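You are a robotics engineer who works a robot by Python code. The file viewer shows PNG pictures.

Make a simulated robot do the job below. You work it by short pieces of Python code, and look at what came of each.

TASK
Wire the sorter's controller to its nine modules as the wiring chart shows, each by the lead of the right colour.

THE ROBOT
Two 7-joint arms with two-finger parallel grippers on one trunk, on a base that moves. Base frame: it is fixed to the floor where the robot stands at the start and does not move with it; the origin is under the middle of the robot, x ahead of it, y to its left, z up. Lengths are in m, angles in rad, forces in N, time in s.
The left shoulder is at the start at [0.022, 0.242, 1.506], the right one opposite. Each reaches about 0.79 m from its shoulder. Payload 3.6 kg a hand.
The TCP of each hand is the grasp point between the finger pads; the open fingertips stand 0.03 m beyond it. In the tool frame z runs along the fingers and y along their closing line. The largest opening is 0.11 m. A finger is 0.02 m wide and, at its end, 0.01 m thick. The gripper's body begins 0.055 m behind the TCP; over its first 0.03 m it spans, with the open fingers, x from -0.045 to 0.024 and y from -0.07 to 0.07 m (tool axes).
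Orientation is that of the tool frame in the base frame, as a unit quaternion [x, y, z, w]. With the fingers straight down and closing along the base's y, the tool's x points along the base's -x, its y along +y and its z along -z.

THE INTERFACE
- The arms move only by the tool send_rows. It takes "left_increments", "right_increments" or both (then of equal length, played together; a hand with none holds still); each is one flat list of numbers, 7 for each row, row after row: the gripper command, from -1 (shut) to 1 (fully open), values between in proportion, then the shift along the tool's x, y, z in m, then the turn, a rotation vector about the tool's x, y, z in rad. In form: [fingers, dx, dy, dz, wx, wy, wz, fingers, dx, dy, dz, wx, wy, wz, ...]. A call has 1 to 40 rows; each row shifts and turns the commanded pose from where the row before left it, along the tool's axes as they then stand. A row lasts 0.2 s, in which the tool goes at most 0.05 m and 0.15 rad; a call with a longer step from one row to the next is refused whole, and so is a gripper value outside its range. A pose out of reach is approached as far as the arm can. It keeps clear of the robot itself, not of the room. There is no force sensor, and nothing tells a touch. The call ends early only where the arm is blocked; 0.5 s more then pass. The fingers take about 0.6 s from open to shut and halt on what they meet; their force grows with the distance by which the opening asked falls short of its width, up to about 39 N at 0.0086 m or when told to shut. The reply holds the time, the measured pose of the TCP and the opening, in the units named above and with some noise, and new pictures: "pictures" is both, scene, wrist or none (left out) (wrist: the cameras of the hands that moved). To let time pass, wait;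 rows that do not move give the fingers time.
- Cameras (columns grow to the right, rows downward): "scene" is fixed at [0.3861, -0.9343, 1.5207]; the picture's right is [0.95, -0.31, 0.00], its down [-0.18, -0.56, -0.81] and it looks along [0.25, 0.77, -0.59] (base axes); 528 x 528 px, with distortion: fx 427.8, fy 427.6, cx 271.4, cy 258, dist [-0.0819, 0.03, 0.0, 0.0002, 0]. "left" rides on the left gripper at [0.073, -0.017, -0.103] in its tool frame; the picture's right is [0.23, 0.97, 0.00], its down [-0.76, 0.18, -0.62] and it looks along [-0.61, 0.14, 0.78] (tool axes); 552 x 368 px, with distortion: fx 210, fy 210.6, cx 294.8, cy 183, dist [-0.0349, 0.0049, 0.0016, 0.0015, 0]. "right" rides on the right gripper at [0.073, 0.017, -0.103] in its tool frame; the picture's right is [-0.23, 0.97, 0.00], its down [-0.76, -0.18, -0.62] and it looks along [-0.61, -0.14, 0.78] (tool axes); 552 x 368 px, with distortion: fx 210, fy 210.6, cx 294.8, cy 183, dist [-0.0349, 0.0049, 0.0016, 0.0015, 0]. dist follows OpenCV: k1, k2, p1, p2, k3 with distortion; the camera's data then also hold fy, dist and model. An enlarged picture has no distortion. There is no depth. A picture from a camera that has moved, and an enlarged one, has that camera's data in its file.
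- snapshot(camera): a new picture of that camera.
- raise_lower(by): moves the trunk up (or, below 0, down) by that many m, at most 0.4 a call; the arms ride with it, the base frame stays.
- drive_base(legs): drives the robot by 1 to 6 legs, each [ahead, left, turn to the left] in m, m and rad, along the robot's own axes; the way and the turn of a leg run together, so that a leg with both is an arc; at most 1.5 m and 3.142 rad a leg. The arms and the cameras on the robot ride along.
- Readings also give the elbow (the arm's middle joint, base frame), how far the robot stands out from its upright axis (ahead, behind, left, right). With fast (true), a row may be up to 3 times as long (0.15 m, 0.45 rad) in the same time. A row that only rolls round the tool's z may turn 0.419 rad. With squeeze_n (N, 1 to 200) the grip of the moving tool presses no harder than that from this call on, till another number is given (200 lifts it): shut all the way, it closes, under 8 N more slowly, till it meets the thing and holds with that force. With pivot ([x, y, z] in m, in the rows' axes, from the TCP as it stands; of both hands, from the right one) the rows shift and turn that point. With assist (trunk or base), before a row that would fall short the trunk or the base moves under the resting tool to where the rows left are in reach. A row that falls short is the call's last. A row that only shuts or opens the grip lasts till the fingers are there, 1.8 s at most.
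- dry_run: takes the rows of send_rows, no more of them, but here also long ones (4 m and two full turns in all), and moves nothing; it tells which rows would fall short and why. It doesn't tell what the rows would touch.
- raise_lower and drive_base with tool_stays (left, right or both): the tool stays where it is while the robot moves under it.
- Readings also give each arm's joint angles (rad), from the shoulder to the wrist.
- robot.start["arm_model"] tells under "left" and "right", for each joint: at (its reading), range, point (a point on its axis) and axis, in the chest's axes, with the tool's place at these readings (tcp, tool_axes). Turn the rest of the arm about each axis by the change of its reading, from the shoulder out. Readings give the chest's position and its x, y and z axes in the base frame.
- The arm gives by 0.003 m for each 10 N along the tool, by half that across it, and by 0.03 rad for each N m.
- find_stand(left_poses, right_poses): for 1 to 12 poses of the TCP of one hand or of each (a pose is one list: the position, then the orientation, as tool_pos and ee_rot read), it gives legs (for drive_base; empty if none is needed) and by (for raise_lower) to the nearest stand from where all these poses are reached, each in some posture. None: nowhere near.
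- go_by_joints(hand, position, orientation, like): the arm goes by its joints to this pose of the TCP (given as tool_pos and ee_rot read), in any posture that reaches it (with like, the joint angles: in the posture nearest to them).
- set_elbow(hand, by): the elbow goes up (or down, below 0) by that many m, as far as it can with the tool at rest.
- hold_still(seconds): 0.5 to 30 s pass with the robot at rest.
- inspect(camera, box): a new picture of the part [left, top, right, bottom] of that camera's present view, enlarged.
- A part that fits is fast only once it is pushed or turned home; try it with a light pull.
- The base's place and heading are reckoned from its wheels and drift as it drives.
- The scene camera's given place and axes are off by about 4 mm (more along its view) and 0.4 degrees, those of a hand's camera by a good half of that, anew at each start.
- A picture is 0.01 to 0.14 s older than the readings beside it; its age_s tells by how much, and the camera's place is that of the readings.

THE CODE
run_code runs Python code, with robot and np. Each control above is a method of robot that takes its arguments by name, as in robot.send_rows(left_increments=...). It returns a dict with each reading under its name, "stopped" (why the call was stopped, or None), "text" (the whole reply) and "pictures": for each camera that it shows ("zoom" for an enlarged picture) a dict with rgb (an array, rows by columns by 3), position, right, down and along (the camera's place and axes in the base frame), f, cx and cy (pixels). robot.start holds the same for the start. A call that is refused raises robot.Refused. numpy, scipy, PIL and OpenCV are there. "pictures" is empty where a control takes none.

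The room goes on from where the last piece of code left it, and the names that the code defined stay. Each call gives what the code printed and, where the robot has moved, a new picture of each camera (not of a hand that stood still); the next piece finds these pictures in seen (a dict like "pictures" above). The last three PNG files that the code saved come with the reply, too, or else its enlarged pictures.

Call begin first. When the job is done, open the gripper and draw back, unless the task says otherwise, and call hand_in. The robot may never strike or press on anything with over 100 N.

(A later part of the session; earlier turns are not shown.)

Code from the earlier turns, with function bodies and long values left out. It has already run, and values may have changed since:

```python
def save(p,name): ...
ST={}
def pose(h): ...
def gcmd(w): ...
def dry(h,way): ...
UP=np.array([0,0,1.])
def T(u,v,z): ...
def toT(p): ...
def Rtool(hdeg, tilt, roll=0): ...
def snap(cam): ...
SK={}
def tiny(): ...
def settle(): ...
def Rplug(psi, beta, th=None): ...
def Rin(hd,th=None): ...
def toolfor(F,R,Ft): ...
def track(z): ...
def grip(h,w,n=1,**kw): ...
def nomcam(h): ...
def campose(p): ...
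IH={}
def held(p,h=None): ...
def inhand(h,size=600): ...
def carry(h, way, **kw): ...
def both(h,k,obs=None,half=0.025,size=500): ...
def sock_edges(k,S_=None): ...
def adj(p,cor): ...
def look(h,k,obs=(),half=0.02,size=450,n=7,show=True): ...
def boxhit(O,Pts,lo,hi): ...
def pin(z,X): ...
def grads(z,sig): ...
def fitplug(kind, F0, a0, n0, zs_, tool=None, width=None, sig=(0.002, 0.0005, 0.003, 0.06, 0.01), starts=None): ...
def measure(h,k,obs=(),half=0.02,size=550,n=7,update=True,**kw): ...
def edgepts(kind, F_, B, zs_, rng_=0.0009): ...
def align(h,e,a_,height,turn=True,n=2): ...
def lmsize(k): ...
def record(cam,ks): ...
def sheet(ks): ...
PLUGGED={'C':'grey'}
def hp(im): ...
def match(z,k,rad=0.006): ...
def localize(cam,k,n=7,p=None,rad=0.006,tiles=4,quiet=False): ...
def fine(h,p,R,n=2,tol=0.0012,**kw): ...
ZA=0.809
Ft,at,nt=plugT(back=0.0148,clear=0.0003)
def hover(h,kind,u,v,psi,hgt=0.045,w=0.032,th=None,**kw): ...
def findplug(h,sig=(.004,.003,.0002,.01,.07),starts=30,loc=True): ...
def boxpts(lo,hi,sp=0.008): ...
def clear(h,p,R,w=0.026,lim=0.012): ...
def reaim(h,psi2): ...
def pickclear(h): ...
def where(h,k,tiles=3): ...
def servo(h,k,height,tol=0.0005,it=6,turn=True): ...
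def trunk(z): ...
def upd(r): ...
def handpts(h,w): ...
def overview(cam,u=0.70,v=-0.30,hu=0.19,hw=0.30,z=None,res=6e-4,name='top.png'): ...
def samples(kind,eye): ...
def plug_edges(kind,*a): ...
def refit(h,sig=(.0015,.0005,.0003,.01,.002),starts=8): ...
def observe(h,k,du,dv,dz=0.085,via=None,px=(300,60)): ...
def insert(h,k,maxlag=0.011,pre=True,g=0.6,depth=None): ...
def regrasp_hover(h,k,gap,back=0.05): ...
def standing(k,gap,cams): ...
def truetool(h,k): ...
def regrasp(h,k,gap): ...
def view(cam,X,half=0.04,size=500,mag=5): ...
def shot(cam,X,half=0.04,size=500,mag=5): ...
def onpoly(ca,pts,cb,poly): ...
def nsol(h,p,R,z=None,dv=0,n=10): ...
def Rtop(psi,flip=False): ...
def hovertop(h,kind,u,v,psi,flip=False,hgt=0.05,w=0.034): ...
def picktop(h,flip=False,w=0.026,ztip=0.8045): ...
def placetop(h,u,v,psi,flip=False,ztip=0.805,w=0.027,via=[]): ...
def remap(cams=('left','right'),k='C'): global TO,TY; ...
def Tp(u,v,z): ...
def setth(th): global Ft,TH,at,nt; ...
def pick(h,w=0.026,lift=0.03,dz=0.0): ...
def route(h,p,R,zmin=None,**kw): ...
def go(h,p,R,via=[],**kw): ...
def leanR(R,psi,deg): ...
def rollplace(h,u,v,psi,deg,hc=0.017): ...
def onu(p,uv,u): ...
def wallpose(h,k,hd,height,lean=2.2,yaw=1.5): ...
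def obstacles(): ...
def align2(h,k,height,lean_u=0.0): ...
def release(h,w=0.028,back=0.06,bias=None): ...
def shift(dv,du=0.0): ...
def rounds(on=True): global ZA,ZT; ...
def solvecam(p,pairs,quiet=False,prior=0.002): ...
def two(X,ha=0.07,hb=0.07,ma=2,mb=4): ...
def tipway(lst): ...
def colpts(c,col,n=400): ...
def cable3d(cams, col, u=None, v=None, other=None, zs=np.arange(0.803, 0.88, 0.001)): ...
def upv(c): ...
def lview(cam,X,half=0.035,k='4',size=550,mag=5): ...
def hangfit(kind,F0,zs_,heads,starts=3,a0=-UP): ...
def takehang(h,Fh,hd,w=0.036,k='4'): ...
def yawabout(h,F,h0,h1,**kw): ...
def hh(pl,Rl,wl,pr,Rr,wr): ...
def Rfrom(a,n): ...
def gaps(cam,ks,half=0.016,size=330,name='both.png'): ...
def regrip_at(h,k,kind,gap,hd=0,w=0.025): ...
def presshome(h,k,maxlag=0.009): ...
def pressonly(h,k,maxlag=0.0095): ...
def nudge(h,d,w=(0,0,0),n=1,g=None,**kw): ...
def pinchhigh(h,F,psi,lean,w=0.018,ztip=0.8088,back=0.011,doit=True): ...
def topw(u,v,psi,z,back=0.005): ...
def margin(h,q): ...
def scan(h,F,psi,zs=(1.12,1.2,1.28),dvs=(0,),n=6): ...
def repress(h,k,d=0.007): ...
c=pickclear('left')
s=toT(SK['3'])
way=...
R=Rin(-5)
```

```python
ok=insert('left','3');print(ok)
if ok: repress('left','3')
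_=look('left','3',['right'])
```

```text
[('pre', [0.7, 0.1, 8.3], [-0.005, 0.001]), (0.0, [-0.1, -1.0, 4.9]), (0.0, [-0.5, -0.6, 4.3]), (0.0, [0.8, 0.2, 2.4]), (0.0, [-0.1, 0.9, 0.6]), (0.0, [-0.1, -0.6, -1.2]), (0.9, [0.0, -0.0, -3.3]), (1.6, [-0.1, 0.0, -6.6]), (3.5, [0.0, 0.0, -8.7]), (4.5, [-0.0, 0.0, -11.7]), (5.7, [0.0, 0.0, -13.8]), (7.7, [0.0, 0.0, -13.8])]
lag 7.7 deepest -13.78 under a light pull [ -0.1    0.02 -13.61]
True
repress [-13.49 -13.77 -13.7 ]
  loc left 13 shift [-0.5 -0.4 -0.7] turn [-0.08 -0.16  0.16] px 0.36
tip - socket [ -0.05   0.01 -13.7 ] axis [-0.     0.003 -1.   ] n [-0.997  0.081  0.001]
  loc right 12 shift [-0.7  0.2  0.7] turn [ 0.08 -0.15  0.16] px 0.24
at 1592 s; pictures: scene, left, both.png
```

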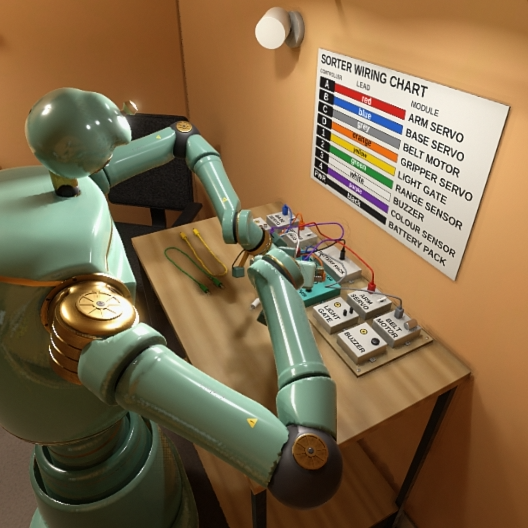

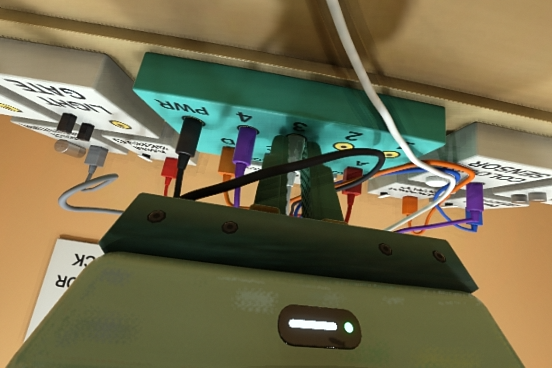

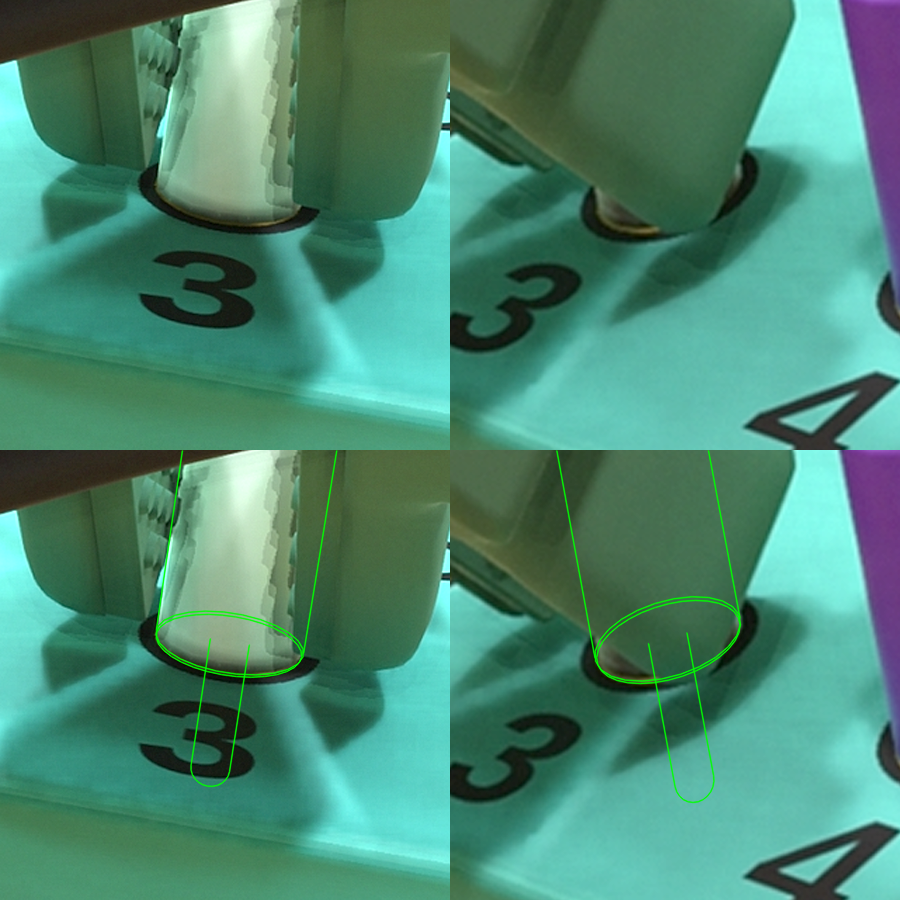

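```python
release('left',0.020,back=0.09);PLUGGED['3']='white'
go('right',T(0.56,-0.52,1.03),Rtool(45,35));settle()
nudge('left',T(-0.02,0,0.04),n=3);settle()
trunk(1.2)
_=route('left',T(0.57,-0.26,1.0),Rtool(-10,5),g=gcmd(0.06))
overview('left',u=0.58,v=-0.22,hu=0.14,hw=0.20,z=0.807,res=0.0004,name='top.png')
```

```text
right at [ 0.5597 -0.5181  1.0328] err [-0.7  1.9  2.8] [ 0.35 -0.38  0.15] q [1.717, 1.26, -1.171, 2.292, 2.042, -1.45, 0.66]
chest [ 0.1567 -0.2839  1.1967]
left at [ 0.5697 -0.2599  1.0018] err [-0.3  0.1  1.8] [-0.09 -0.04 -0.41] q [1.997, 0.288, -1.922, 1.756, 2.138, -1.464, 1.679]
at 1606 s; pictures: scene, right, left, top.png
```

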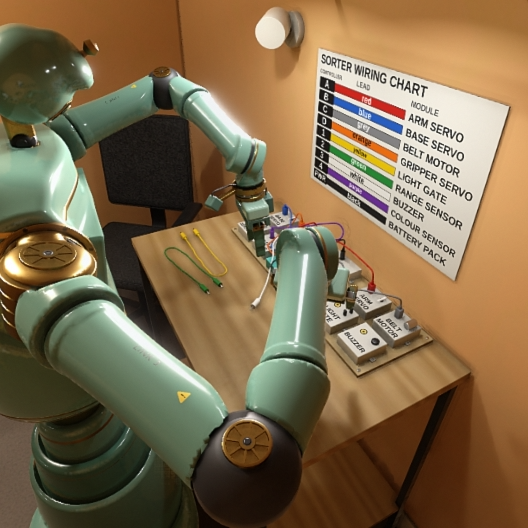

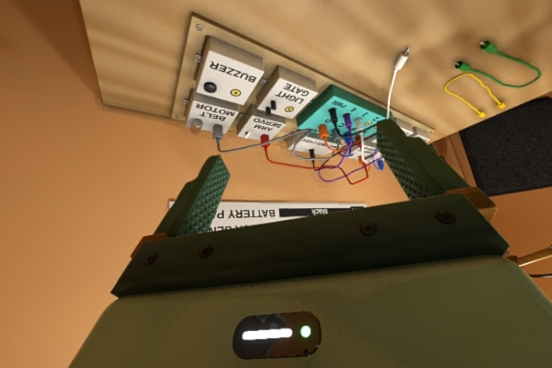

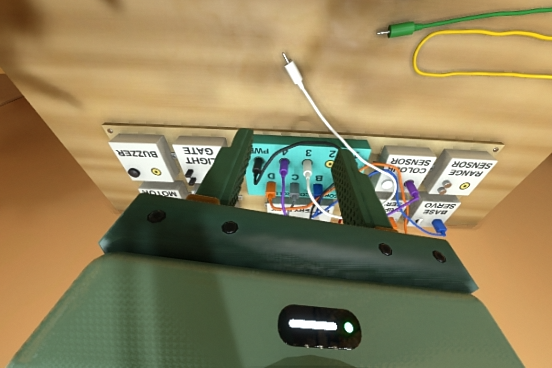

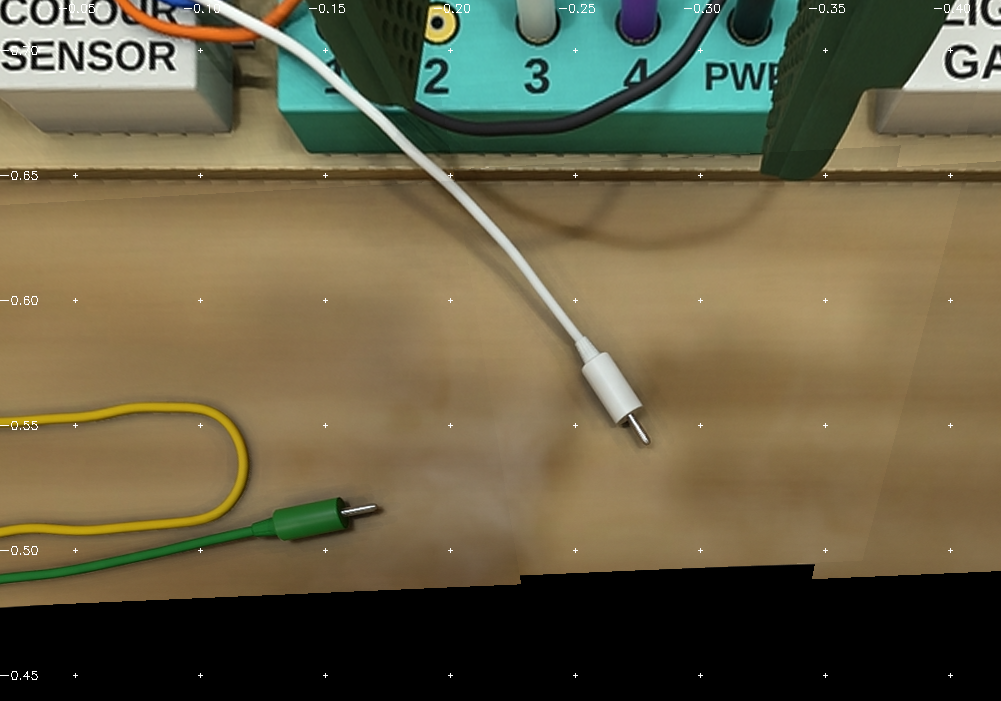

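```python
for th in(46,41,36):
    setth(th)
    for psi in(-150,-135):
        R=Rplug(psi,0);p=toolfor(T(0.555,-0.271,ZA),R,Ft)
        print(th,psi,scan('left',T(0.555,-0.271,ZA),psi,zs=(1.15,1.22,1.28))[0][:2],clear('left',p,R,0.026,0.03))
setth(41)
for hd in(-20,-35,-50):
    R=Rin(hd);p=toolfor(SK['buzz'],R,Ft)
    print(hd,[(dv,z,[round(margin('left',q),2) for q in nsol('left',p,R,z=z,dv=dv,n=5)][:2]) for dv in(0,-0.1) for z in(1.05,1.11)],clear('left',p,R,0.021,0.012))
```

```text
46 -150 [(0.42, 1.15, 0, [1.1, 0.1, -1.0, 1.0, 2.4, -2.4, 2.2])] [('fing', 'table', np.float64(1.4)), ('box', 'ctrl', np.float64(3.4)), ('body', 'relief4', np.float64(4.0)), ('body', 'plug4', np.float64(4.4)), ('body', 'relief3', np.float64(6.4)), ('box', 'plug3', np.float64(10.4)), ('body', 'ctrl', np.float64(11.2)), ('body', 'plug3', np.float64(13.2)), ('wrist', 'relief3', np.float64(13.6)), ('box', 'relief3', np.float64(14.6)), ('wrist', 'plug3', np.float64(22.9)), ('box', 'plate', np.float64(26.3)), ('fing', 'ctrl', np.float64(29.8))]
46 -135 [(0.38, 1.15, 0, [1.3, 0.4, -1.4, 1.2, 2.5, -1.7, 2.0]), (0.14, 1.22, 0, [0.8, -0.3, 0.2, 0.8, 1.5, -2.7, 2.1])] [('fing', 'table', np.float64(1.4)), ('body', 'relief3', np.float64(4.7)), ('body', 'plug3', np.float64(7.6)), ('body', 'ctrl', np.float64(11.2)), ('box', 'ctrl', np.float64(12.9)), ('body', 'plug4', np.float64(25.6)), ('box', 'plate', np.float64(28.8)), ('body', 'relief4', np.float64(29.8))]
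41 -150 [(0.49, 1.15, 0, [1.1, 0.2, -1.0, 1.1, 2.4, -2.3, 2.2]), (0.11, 1.22, 0, [1.0, -0.3, 0.1, 0.6, 1.2, -2.6, 1.8])] [('fing', 'table', np.float64(1.4)), ('body', 'relief4', np.float64(7.1)), ('box', 'ctrl', np.float64(8.1)), ('body', 'plug4', np.float64(12.3)), ('box', 'plug3', np.float64(12.7)), ('box', 'relief3', np.float64(15.6)), ('body', 'relief3', np.float64(17.0)), ('body', 'ctrl', np.float64(17.2)), ('body', 'plug3', np.float64(22.4)), ('wrist', 'relief3', np.float64(22.5))]
41 -135 [(0.62, 1.15, 0, [1.0, 0.2, -0.8, 1.3, 2.2, -2.2, 2.4]), (0.36, 1.22, 0, [1.2, 0.3, -1.6, 0.9, 2.5, -1.6, 1.8])] [('fing', 'table', np.float64(1.4)), ('body', 'relief3', np.float64(10.5)), ('body', 'plug3', np.float64(15.1)), ('body', 'ctrl', np.float64(17.2)), ('box', 'ctrl', np.float64(18.7)), ('body', 'plug4', np.float64(25.5)), ('body', 'relief4', np.float64(29.7))]
36 -150 [(0.5, 1.15, 0, [1.1, 0.2, -0.9, 1.2, 2.3, -2.4, 2.3]), (0.08, 1.22, 0, [1.4, 0.1, -2.0, 0.8, 2.8, -1.6, 1.5])] [('fing', 'table', np.float64(1.4)), ('box', 'ctrl', np.float64(14.4)), ('body', 'relief4', np.float64(15.2)), ('box', 'relief3', np.float64(18.3)), ('body', 'plug4', np.float64(19.4)), ('box', 'plug3', np.float64(19.9)), ('body', 'ctrl', np.float64(22.8)), ('body', 'relief3', np.float64(26.8))]
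36 -135 [(0.62, 1.15, 0, [1.0, 0.3, -0.9, 1.4, 2.2, -2.1, 2.4]), (0.48, 1.28, 0, [1.0, 0.1, -1.1, 0.7, 2.0, -1.8, 1.7])] [('fing', 'table', np.float64(1.4)), ('body', 'relief3', np.float64(18.4)), ('body', 'plug3', np.float64(21.7)), ('body', 'ctrl', np.float64(22.9)), ('box', 'ctrl', np.float64(23.9)), ('body', 'plug4', np.float64(26.3)), ('body', 'relief4', np.float64(29.7))]
-20 [(0, 1.05, [0.08, 0.18]), (0, 1.11, [0.08]), (-0.1, 1.05, [0.44, 0.36]), (-0.1, 1.11, [0.34])] [('fing', 'buzzknob', np.float64(4.6)), ('fing', 'buzzm', np.float64(4.7))]
-35 [(0, 1.05, [0.16, 0.1]), (0, 1.11, [0.27, 0.1]), (-0.1, 1.05, [0.34]), (-0.1, 1.11, [0.09])] [('fing', 'buzzm', np.float64(4.7)), ('fing', 'buzzknob', np.float64(5.8))]
-50 [(0, 1.05, [0.13, 0.22]), (0, 1.11, [0.31, 0.32]), (-0.1, 1.05, [0.56, 0.63]), (-0.1, 1.11, [0.08, 0.57])] [('fing', 'buzzm', np.float64(4.7)), ('fing', 'buzzknob', np.float64(8.4))]
at 1606 s; pictures: none, as the robot has not moved
```

```python
setth(39);trunk(1.165)
print(hover('left','jack',0.555,-0.271,-145,hgt=0.05,w=0.03))
reaim('left',-140);print(pickclear('left'))
```

```text
chest [ 0.1657 -0.2826  1.1672]
left at [ 0.5746 -0.2558  0.8786] err [-1.7  0.  -2.1] [ 0.    0.03 -0.08] q [1.501, 0.339, -1.635, 1.251, 2.608, -1.693, 1.958]
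  fit 0.662 [ 1.43  2.42 -0.13] [-0.2 -1.7]
  fit 0.662 [ 1.42  2.43 -0.1 ] [-0.3 -1.6]
  fit 0.661 [ 1.46  2.44 -0.07] [-0.2 -1.6]
plug [ 0.5552 -0.2738  0.8077] -146.7
True
[('fing', 'table', np.float64(1.4))]
at 1612 s; pictures: scene, left, plug.png
```

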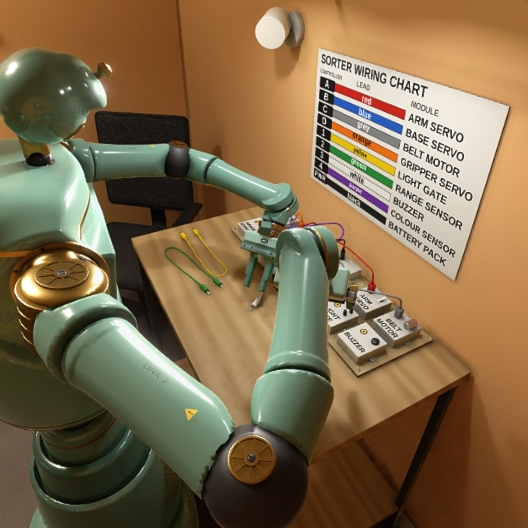

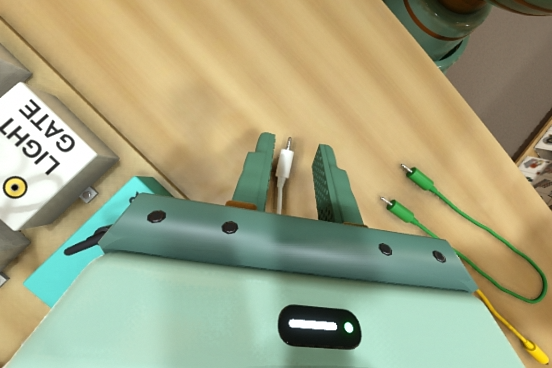

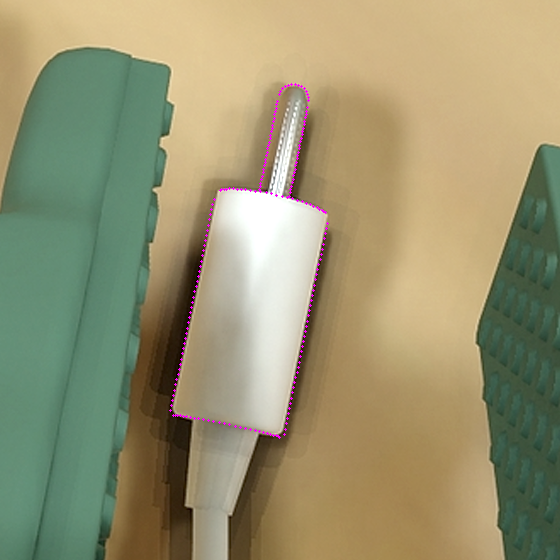

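```python
go('right',T(0.56,-0.62,1.03),Rtool(55,35));settle()
pick('left',w=0.028)
way=[(T(0.55,-0.275,0.90),-142,12),(T(0.59,-0.27,1.01),-175,55),(T(0.67,-0.28,1.11),-205,90)]
print(carry('left',way,test=True)[:300])
carry('left',way,step=0.03)
a=shot('right',T(0.72,-0.25,0.97),0.2,700,1.5);b=shot('scene',T(0.72,-0.28,0.98),0.24,700,2.2);save(np.hstack([a,b]),'both.png')
```

```text
right at [ 0.5601 -0.6211  1.0301] err [ 0.3 -1.1  0.1] [-0.35 -0.08 -0.15] q [1.485, 1.45, -1.218, 2.028, 2.211, -1.319, -0.087]
left at [ 0.5807 -0.2558  0.8495] err [1.4 0.4 0.8] [-0.14 -0.16 -0.05] q [1.442, 0.349, -1.63, 1.223, 2.534, -1.597, 1.936]
FEW LANDMARKS left ['PWR_0']
corner z 0.8015 off [0.7 2.9 0. ]
FEW LANDMARKS left []
corner z 0.8003 [ 0.1 -0.3  0.7]
width 0.0114 0.0114
  fit 0.670 [ 0.32 -0.27  0.11] [0.4 0. ]
  fit 0.670 [ 0.33 -0.28  0.03] [0.3 0. ]
  fit 0.670 [ 0.32 -0.28  0.09] [0.3 0. ]
in hand a,y,n [19.2  0.3  7.6]
every row is in reach
left at [ 0.6509 -0.269   1.1388] err [ 0.7  2.1 -1.5] [ 0.03 -0.01  0.16] q [1.899, 0.503, -1.422, 1.986, 1.452, -1.566, 1.613]
at 1629 s; pictures: scene, right, left, held.png, both.png
```

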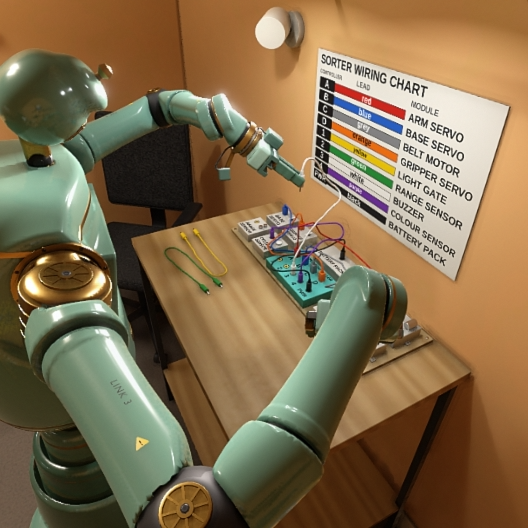

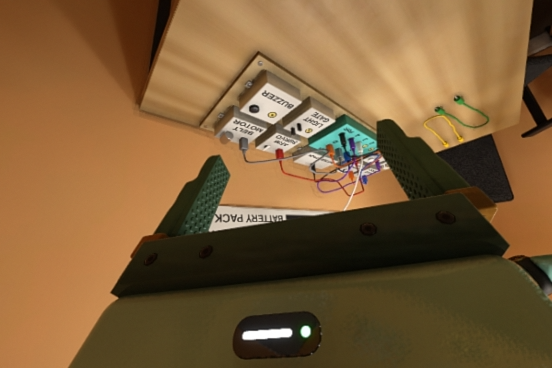

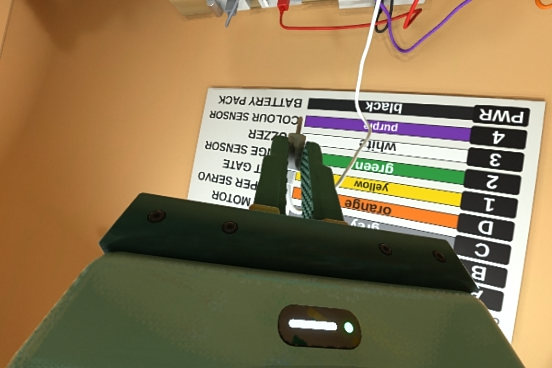

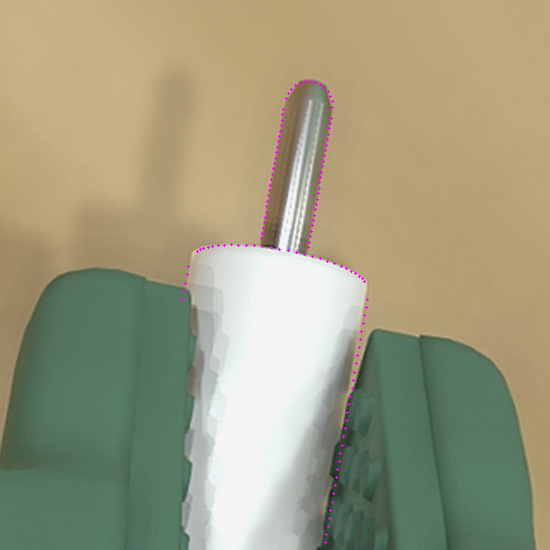

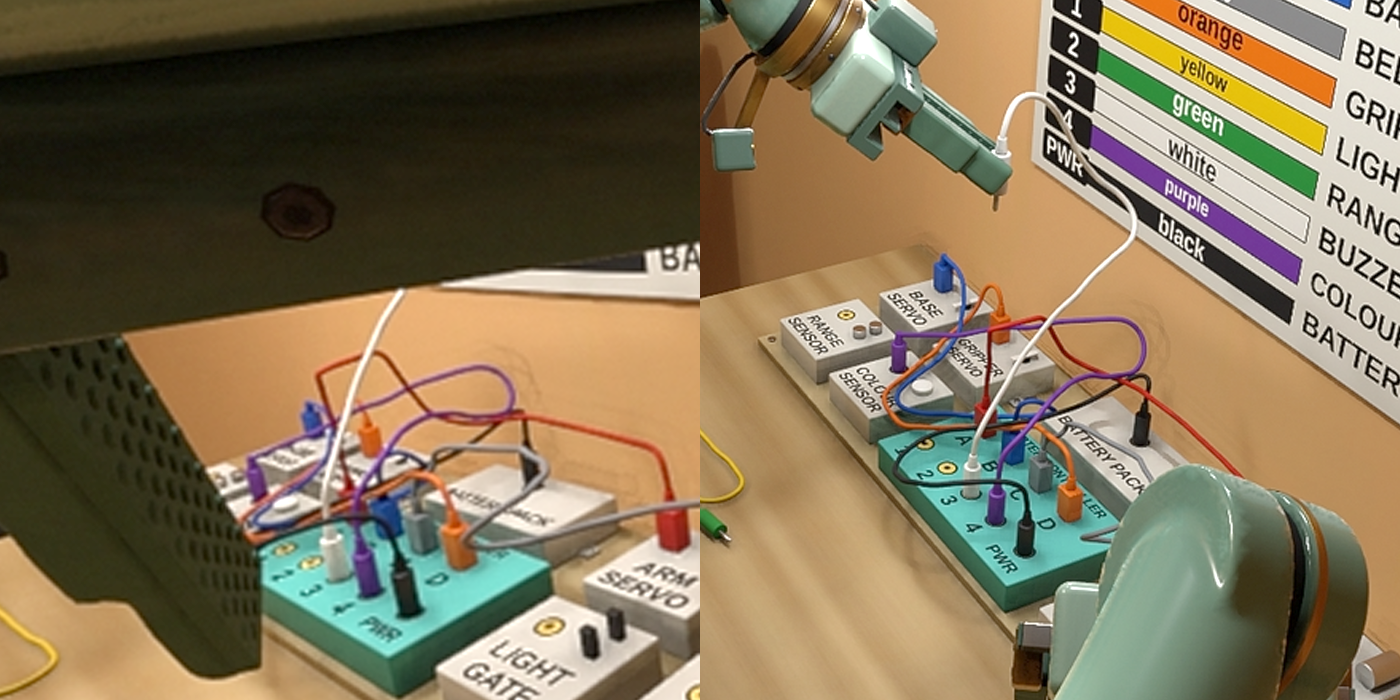

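```python
print(toT(np.array(ST['right_elbow'])),ST['stands out'])
p=snap('left');save(p,'l.png')
R=Rtool(-80,55)
print(dry('left',[(pose('left')[0],R)])[:100])
for hd in(-35,-45,-55):
    R=Rin(hd);p=SK['buzz']-R@IH['left'][1]
    print(hd,[(dv,z,[round(margin('left',q),2) for q in nsol('left',p,R,z=z,dv=dv,n=8)][:3]) for dv in(0,-0.05) for z in(1.03,1.09)])
print(carry('left',[(T(0.72,-0.40,1.07),-220,90),(T(0.725,-0.48,0.98),-228,90),(SK['buzz'],-228,90)],test=True)[:400])
```

```text
[ 0.2344 -0.8347  1.1559] [0.578, 0.324, 0.429, 0.615]
every row is in reach
-35 [(0, 1.03, [0.23, 0.14, 0.14]), (0, 1.09, [0.18, 0.08, 0.08]), (-0.05, 1.03, [0.14]), (-0.05, 1.09, [0.33, 0.08, 0.09])]
-45 [(0, 1.03, [0.22, 0.08, 0.1]), (0, 1.09, [0.35, 0.24, 0.35]), (-0.05, 1.03, [0.54]), (-0.05, 1.09, [0.08, 0.26, 0.08])]
-55 [(0, 1.03, [0.43]), (0, 1.09, [0.37, 0.08, 0.08]), (-0.05, 1.03, [0.52, 0.08, 0.53]), (-0.05, 1.09, [0.2, 0.24, 0.08])]
every row is in reach
at 1629 s; pictures: scene, l.png
```

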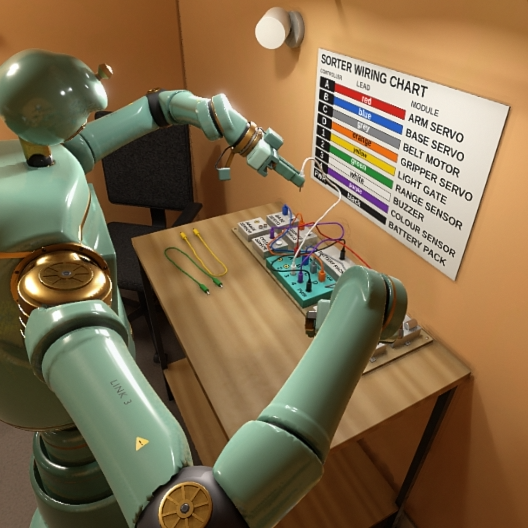

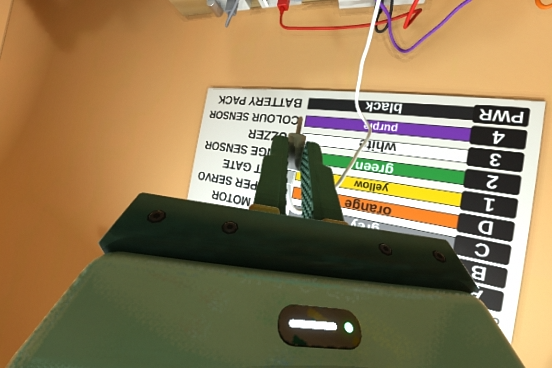

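```python
_=observe('right','buzz',-0.13,-0.27,0.15)
R=Rin(-45);p=SK['buzz']-R@IH['left'][1]
print(clear('left',p,R,0.021,0.015),[hh(p+UP*z,R,0.02,*pose('right'),0.11) for z in(0,0.06,0.14)])
carry('left',[(T(0.715,-0.38,1.07),-218,90),(T(0.722,-0.465,0.99),-225,90)],step=0.025)
trunk(1.08)
carry('left',[(SK['buzz']+UP*0.07,-225,90),(SK['buzz']+UP*0.034,-225,90)],step=0.012)
e=measure('left','buzz',['right'],sig=(.0015,.0007,.0015,.03,.003),starts=8)
```

```text
right at [ 0.6616 -0.6505  0.9918] err [ 1.1  3.1 -1.3] [0.21 0.51 0.7 ] q [1.299, 1.176, -1.175, 1.37, 2.709, -1.272, -0.916]
[('fing', 'buzzm', np.float64(5.0)), ('fing', 'buzzknob', np.float64(6.9)), ('fing', 'lightknob', np.float64(12.9))] [(120.5, 'body', 'fing'), (102.5, 'body', 'fing'), (124.5, 'body', 'fing')]
left at [ 0.703  -0.45    1.0217] err [-3.1 -1.   1.4] [-0.07  0.2   0.02] q [1.599, 0.017, -1.452, 1.328, 1.166, -1.061, 0.99]
chest [ 0.1999 -0.2842  1.078 ]
left at [ 0.7048 -0.475   0.9012] err [-0.1 -0.3 -0.6] [-0.14  0.17 -0.16] q [1.621, -0.028, -1.471, 1.384, 1.037, -1.107, 1.119]
  loc left 8 shift [-2.1 -0.4  0.6] turn [-0.09 -0.08  0.08] px 0.2
  loc right 13 shift [ 0.6  0.6 -1.2] turn [ 0.09 -0.11  0.09] px 0.14
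  fit 0.498 [-0.08 -0.16  0.82] [ 1.7 -0. ]
  fit 0.498 [-0.21 -0.16  0.97] [0.7 0. ]
  fit 0.497 [-0.21 -0.13  0.95] [ 0.7 -0.1]
tip - socket [-0.91  1.94 20.5 ] axis [-0.027  0.021 -0.999] | in hand a,n from corner 19.1 8.4 pitch 2.0
at 1640 s; pictures: scene, right, left, both.png
```

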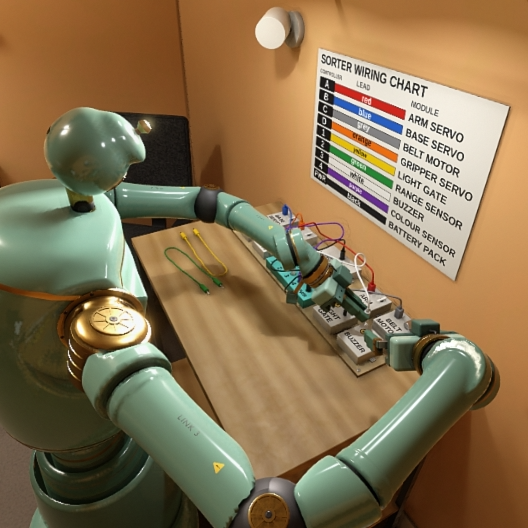

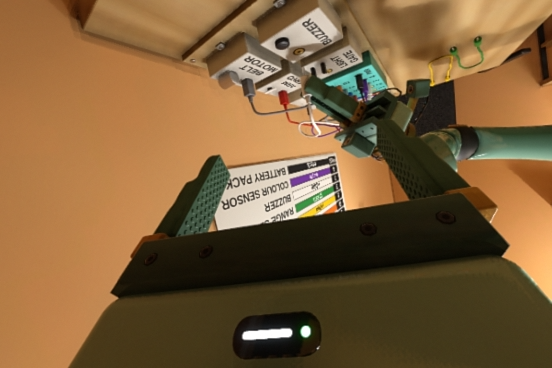

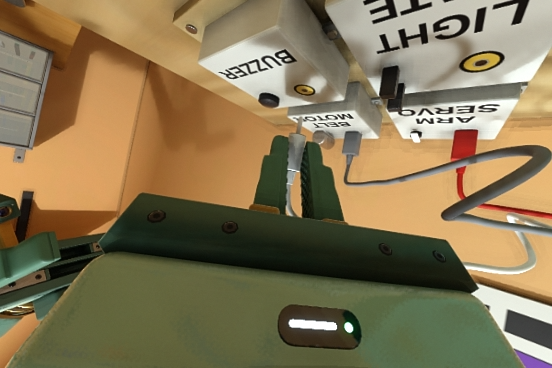

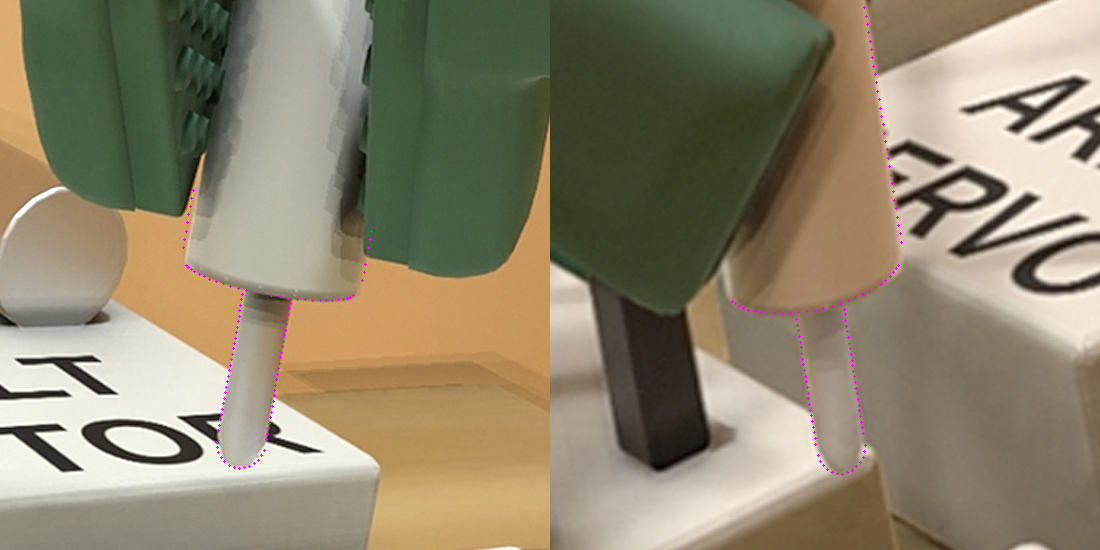

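```python
k_,F_,a_,n_=IH['left'];IH['left']=(k_,F_,at,nt)
e=measure('left','buzz',['right'],sig=(.001,.0005,.001,.015,.002),starts=8)
ok=insert('left','buzz');print(ok)
if ok: repress('left','buzz')
_=look('left','buzz',['right'])
```

```text
loc left 8 shift [-2.1 -0.4  0.6] turn [-0.08 -0.08  0.08] px 0.2
  loc right 13 shift [ 0.6  0.6 -1.2] turn [ 0.09 -0.11  0.09] px 0.14
  fit 0.497 [-0.13 -0.    0.09] [1. 0.]
  fit 0.496 [-0.12  0.01  0.1 ] [1. 0.]
  fit 0.496 [-0.14  0.01  0.1 ] [ 1. -0.]
tip - socket [-0.8   1.83 20.62] axis [-0.015  0.009 -1.   ] | in hand a,n from corner 18.9 8.5 pitch 1.0
[('pre', [0.1, 0.7, 8.4], [-0.0, 0.001]), (0.0, [0.3, -0.4, 4.6]), (0.0, [0.2, -0.5, 1.8]), (0.1, [-0.1, 0.7, -1.1]), (0.7, [0.0, -0.0, -3.5]), (1.2, [0.0, -0.0, -7.0]), (3.1, [0.0, -0.1, -9.1]), (3.5, [-0.0, 0.0, -12.6]), (4.9, [-0.0, 0.0, -13.6]), (6.8, [0.0, -0.0, -13.7])]
lag 6.8 deepest -13.7 under a light pull [ -0.08   0.12 -13.49]
True
repress [-13.5  -13.61 -13.55]
  loc left 7 shift [0.5 0.7 0.3] turn [-0.09 -0.09  0.1 ] px 0.36
tip - socket [ -0.06   0.08 -13.55] axis [-0.004  0.003 -1.   ] n [-0.708  0.706  0.005]
  loc right 9 shift [ 0.7  0.5 -1.3] turn [ 0.11 -0.11  0.11] px 0.13
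at 1657 s; pictures: scene, left, both.png
```

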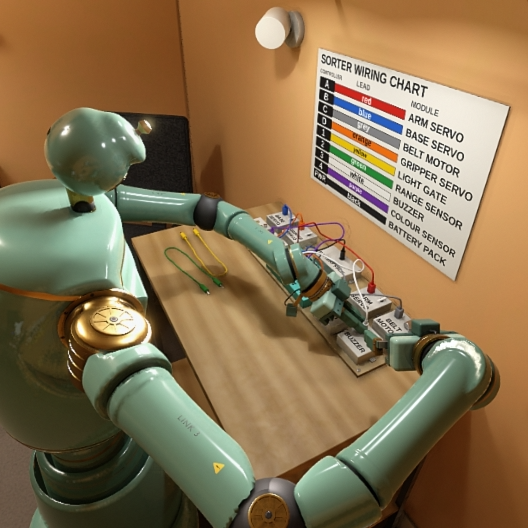

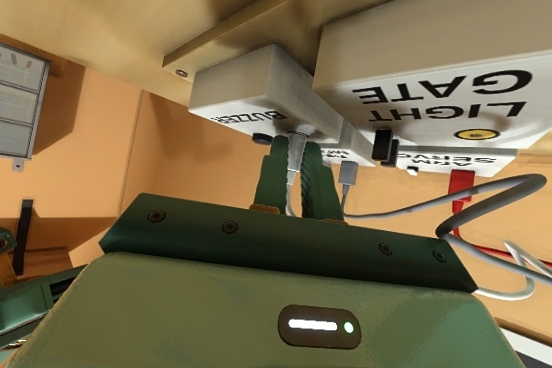

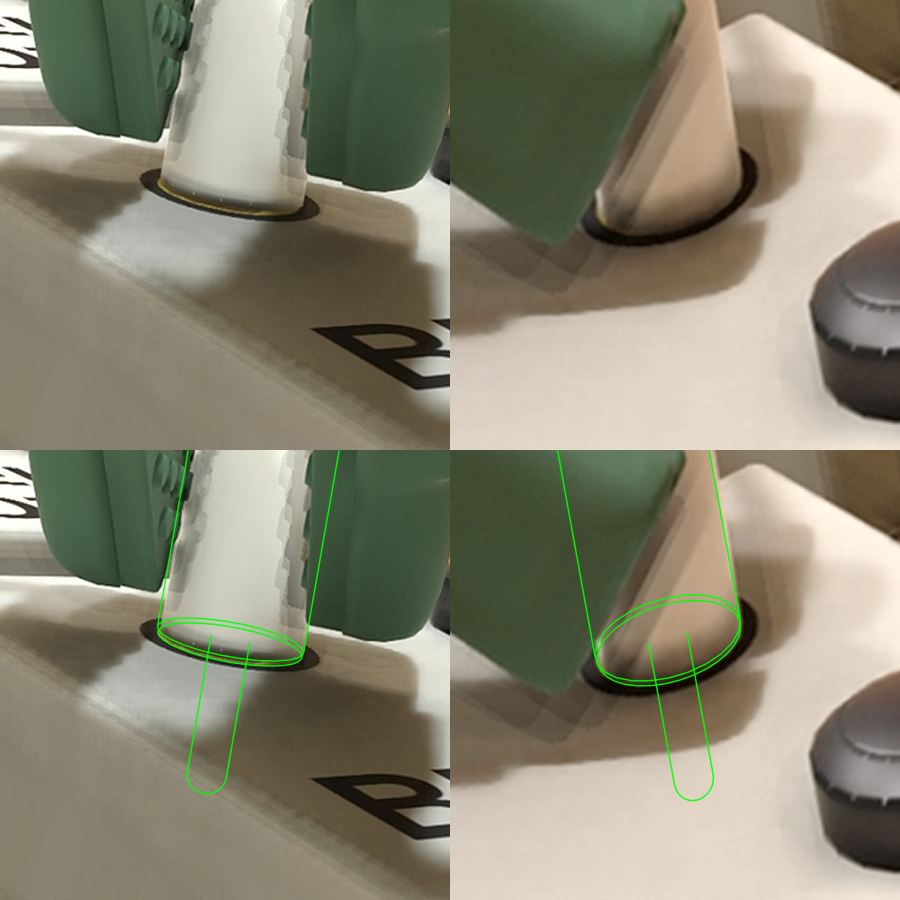

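```python
release('left',0.020,back=0.09);PLUGGED['buzz']='white'
go('left',T(0.56,-0.20,1.04),Rtool(-45,35),via=[(T(0.60,-0.37,1.02),Rtool(-45,45))],g=gcmd(0.05));settle()
go('right',T(0.56,-0.56,1.04),Rtool(50,35),via=[(T(0.62,-0.66,1.04),pose('right')[1])]);settle()
trunk(1.18)
for th in(55,48):
    setth(th);print(th,scan('left',T(0.546,0.123,ZA),90,zs=(1.18,1.25),dvs=(0,0.05,0.1)))
tiny()
```

```text
left at [ 0.5593 -0.2011  1.0425] err [-0.5 -1.2  2.5] [-0.25  0.26 -0.22] q [2.019, 0.808, -1.276, 2.313, 2.014, -1.623, 1.29]
right at [ 0.56   -0.5571  1.0405] err [-0.5  2.9  0.5] [-0.    0.05 -0.51] q [1.78, 1.344, -1.047, 2.204, 2.316, -1.6, 0.496]
chest [ 0.1625 -0.2839  1.1794]
55 ([(0.46, 1.25, 0.1, [1.2, 0.4, -2.0, 1.3, 1.8, -2.4, 0.6]), (0.14, 1.18, 0, [0.4, 0.3, -0.3, 1.7, 0.5, -2.7, -0.4]), (0.09, 1.18, 0.05, [1.3, 0.6, -1.9, 1.7, 2.1, -2.8, 0.9])], [('fing', 'table', np.float64(1.4))])
48 ([(0.52, 1.25, 0, [1.0, 0.7, -1.5, 1.5, 1.4, -2.3, 0.2]), (0.43, 1.18, 0.1, [1.5, 0.5, -2.0, 1.7, 2.0, -2.4, 0.7]), (0.3, 1.18, 0, [0.3, 0.2, -0.1, 1.8, 0.3, -2.6, -0.7])], [('fing', 'table', np.float64(1.4))])
at 1670 s; pictures: scene, right, left, t.png
```

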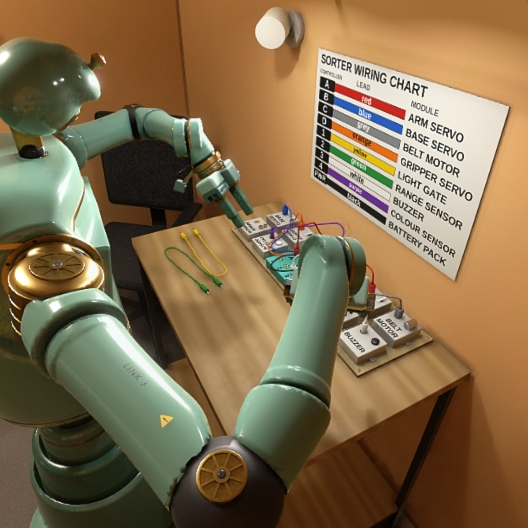

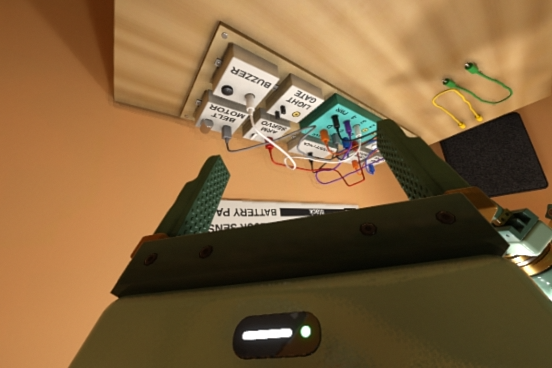

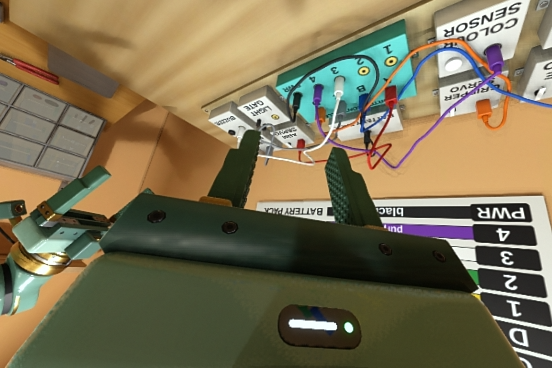

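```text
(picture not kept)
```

```python
trunk(1.25)
_=route('left',T(0.55,0.08,1.0),Rtool(-85,0),g=gcmd(0.03))
print(hover('left','jack',0.546,0.123,90,hgt=0.05,w=0.028))
print(pickclear('left'))
```

```text
chest [ 0.1413 -0.2825  1.2515]
left at [0.5482 0.0826 0.9976] err [-2.3  2.3 -2.4] [-0.12 -0.34  0.12] q [1.452, 1.222, -1.501, 1.864, 2.005, -1.759, -0.265]
left at [0.5487 0.0901 0.8806] err [ 3.1 -2.   2. ] [ 0.41  0.29 -0.04] q [1.367, 0.749, -1.946, 1.648, 1.677, -2.234, 0.351]
  fit 0.676 [ 3.38 -0.86 -0.13] [-0.3  1.8]
  fit 0.675 [ 3.44 -0.85 -0.14] [-0.1  1.9]
  fit 0.675 [ 3.42 -0.84 -0.07] [-0.1  1.9]
plug [0.5469 0.1264 0.8077] 91.8
True
[('fing', 'table', np.float64(1.4))]
at 1680 s; pictures: scene, left, plug.png
```

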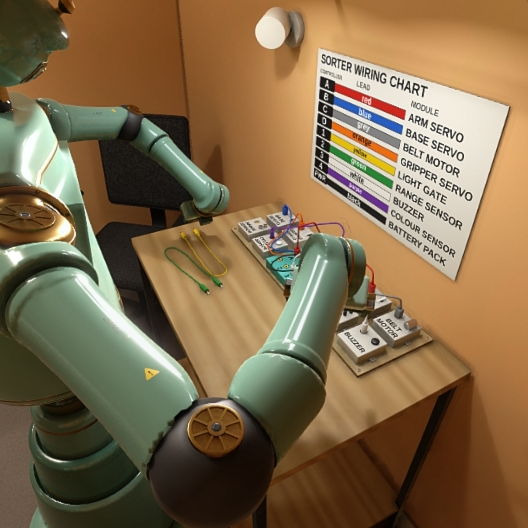

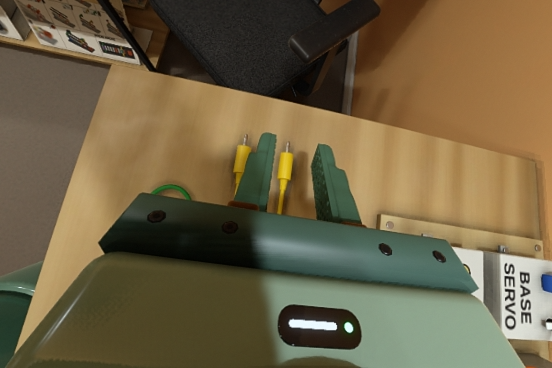

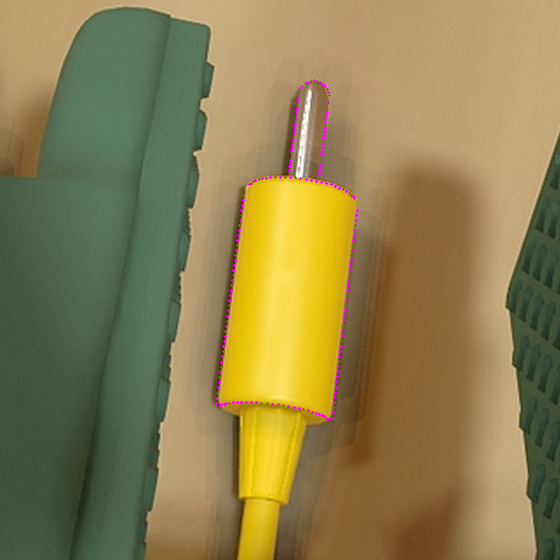

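```python
pick('left',w=0.026)
s=toT(SK['1'])
way=[(T(0.55,0.115,0.89),95,12),(T(0.58,0.03,0.96),135,55),(T(0.64,-0.10,0.965),172,90),(T(s[0],s[1],0.93),175,90)]
print(carry('left',way,test=True)[:300])
```

```text
left at [0.5506 0.0951 0.8461] err [ 2.5  1.4 -0.5] [ 0.22 -0.08 -0.05] q [1.285, 0.71, -1.93, 1.532, 1.588, -2.136, 0.3]
FEW LANDMARKS left []
corner z 0.803 off [1.3 0.9 0. ]
FEW LANDMARKS left []
corner z 0.8006 [ 0.3  0.1 -0. ]
width 0.0107 0.0107
  fit 0.728 [-0.02  0.11 -0.08] [0.1 0. ]
  fit 0.727 [ 0.07  0.09 -0.2 ] [0.2 0. ]
  fit 0.726 [ 0.06  0.08 -0.18] [0.1 0.1]
in hand a,y,n [16.7 -0.1  7.1]
every row is in reach
at 1690 s; pictures: scene, left, held.png
```

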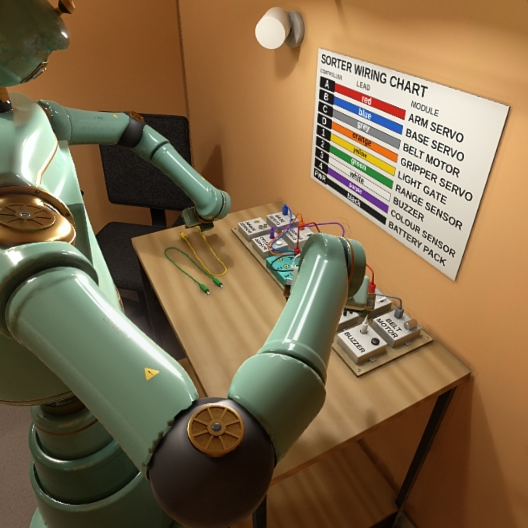

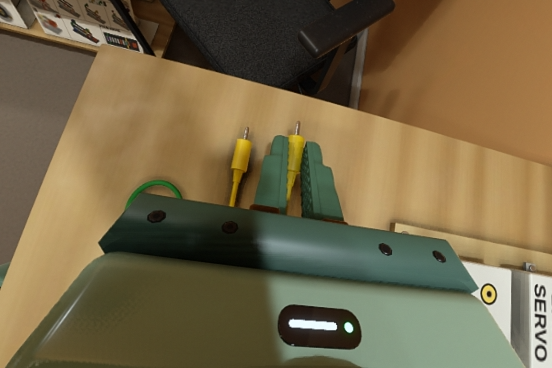

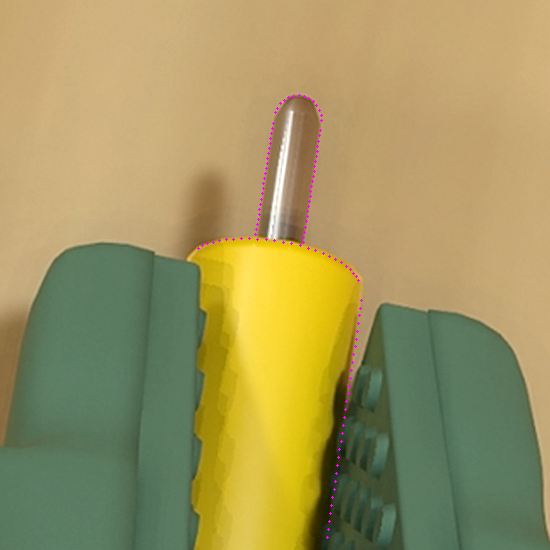

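```python
carry('left',way,step=0.025)
trunk(1.11)
_=observe('right','1',-0.21,-0.23,0.16)
R=Rin(-5);print(clear('left',SK['1']-R@IH['left'][1],R,0.021,0.012),hh(SK['1']-R@IH['left'][1],R,0.02,*pose('right'),0.11))
carry('left',[(SK['1']+UP*0.05,175,90)],step=0.01)
a=shot('right',SK['1']+T(0,0,0.025),0.07,650,3.5);b=shot('left',SK['1']+T(0,0,0.015),0.06,650,2);save(np.hstack([a,b]),'both.png')
```

```text
left at [ 0.6658 -0.167   0.9625] err [-1.  -4.   0.2] [-0.26  0.11 -0.01] q [1.237, 0.613, -1.485, 1.826, 0.913, -1.468, 1.723]
chest [ 0.1871 -0.2838  1.1127]
right at [ 0.5769 -0.3143  1.0011] err [ 2.4 -1.2 -0.4] [0.05 0.18 0.22] q [1.475, 0.7, -1.244, 2.346, 1.157, -1.272, 1.171]
[('fing', 'ctrl', np.float64(4.7))] (52.7, 'wrist', 'fing')
left at [ 0.6682 -0.1618  0.9201] err [0.5 1.6 0.3] [-0.1  -0.1  -0.08] q [1.48, 0.696, -1.37, 2.103, 1.208, -1.785, 1.855]
at 1703 s; pictures: scene, right, left, both.png
```

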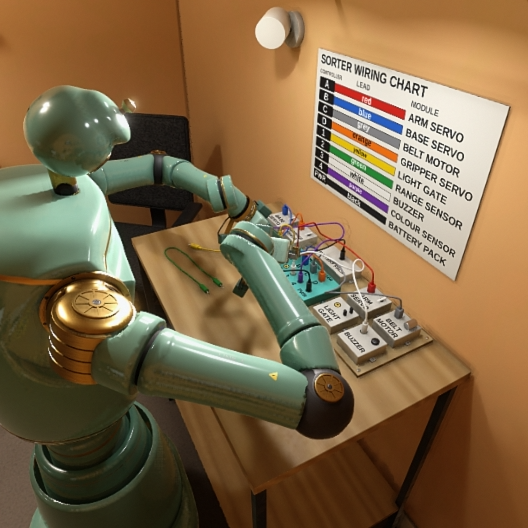

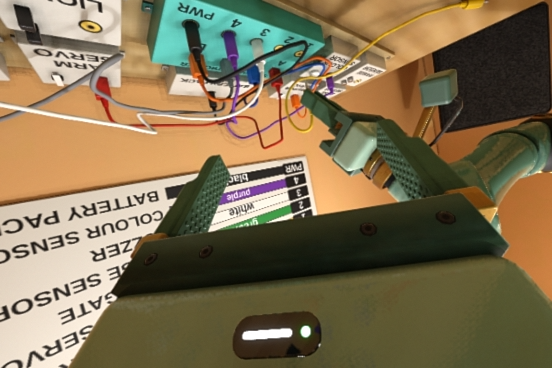

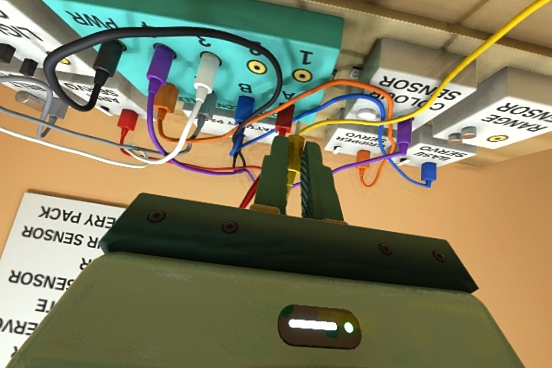

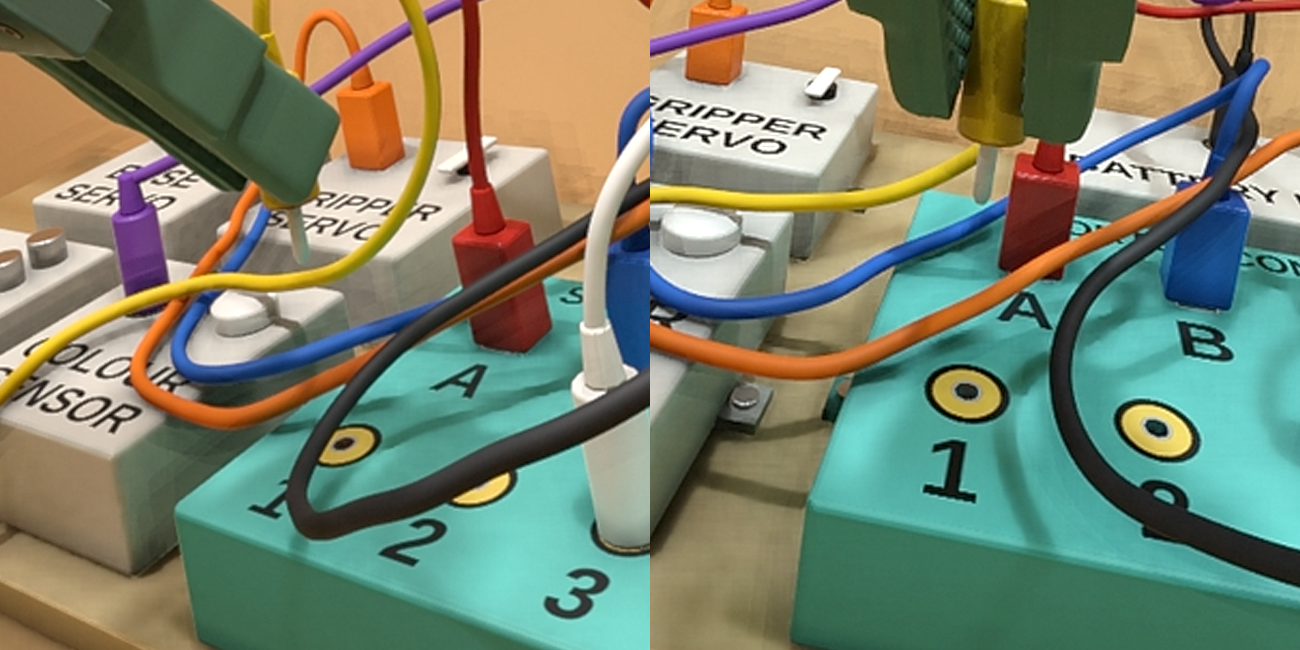

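```python
carry('left',[(SK['1']+UP*0.045,187,90),(SK['1']+UP*0.03,187,90)],step=0.01)
e=measure('left','1',['right'],half=0.024,sig=(.0015,.0007,.0015,.02,.003),starts=8)
```

```text
left at [ 0.6667 -0.1684  0.9006] err [-0.6 -1.   0.8] [ 0.06 -0.28 -0.2 ] q [1.464, 0.586, -1.422, 2.042, 1.232, -2.004, 2.175]
  loc left 16 shift [-0.3  0.1  0.5] turn [ 0.09 -0.08  0.15] px 0.29
  loc right 14 shift [ 0.3 -0.2 -0.2] turn [ 0.   -0.13 -0.01] px 0.16
  fit 0.675 [ 0.14 -0.3  -0.1 ] [ 0.8 -0.1]
  fit 0.675 [ 0.14 -0.29 -0.1 ] [ 0.9 -0. ]
  fit 0.673 [ 0.14 -0.3  -0.08] [ 0.6 -0. ]
tip - socket [ 0.52  0.73 16.74] axis [-0.008 -0.002 -1.   ] | in hand a,n from corner 16.8 7.0 pitch 0.8
at 1707 s; pictures: scene, left, both.png
```

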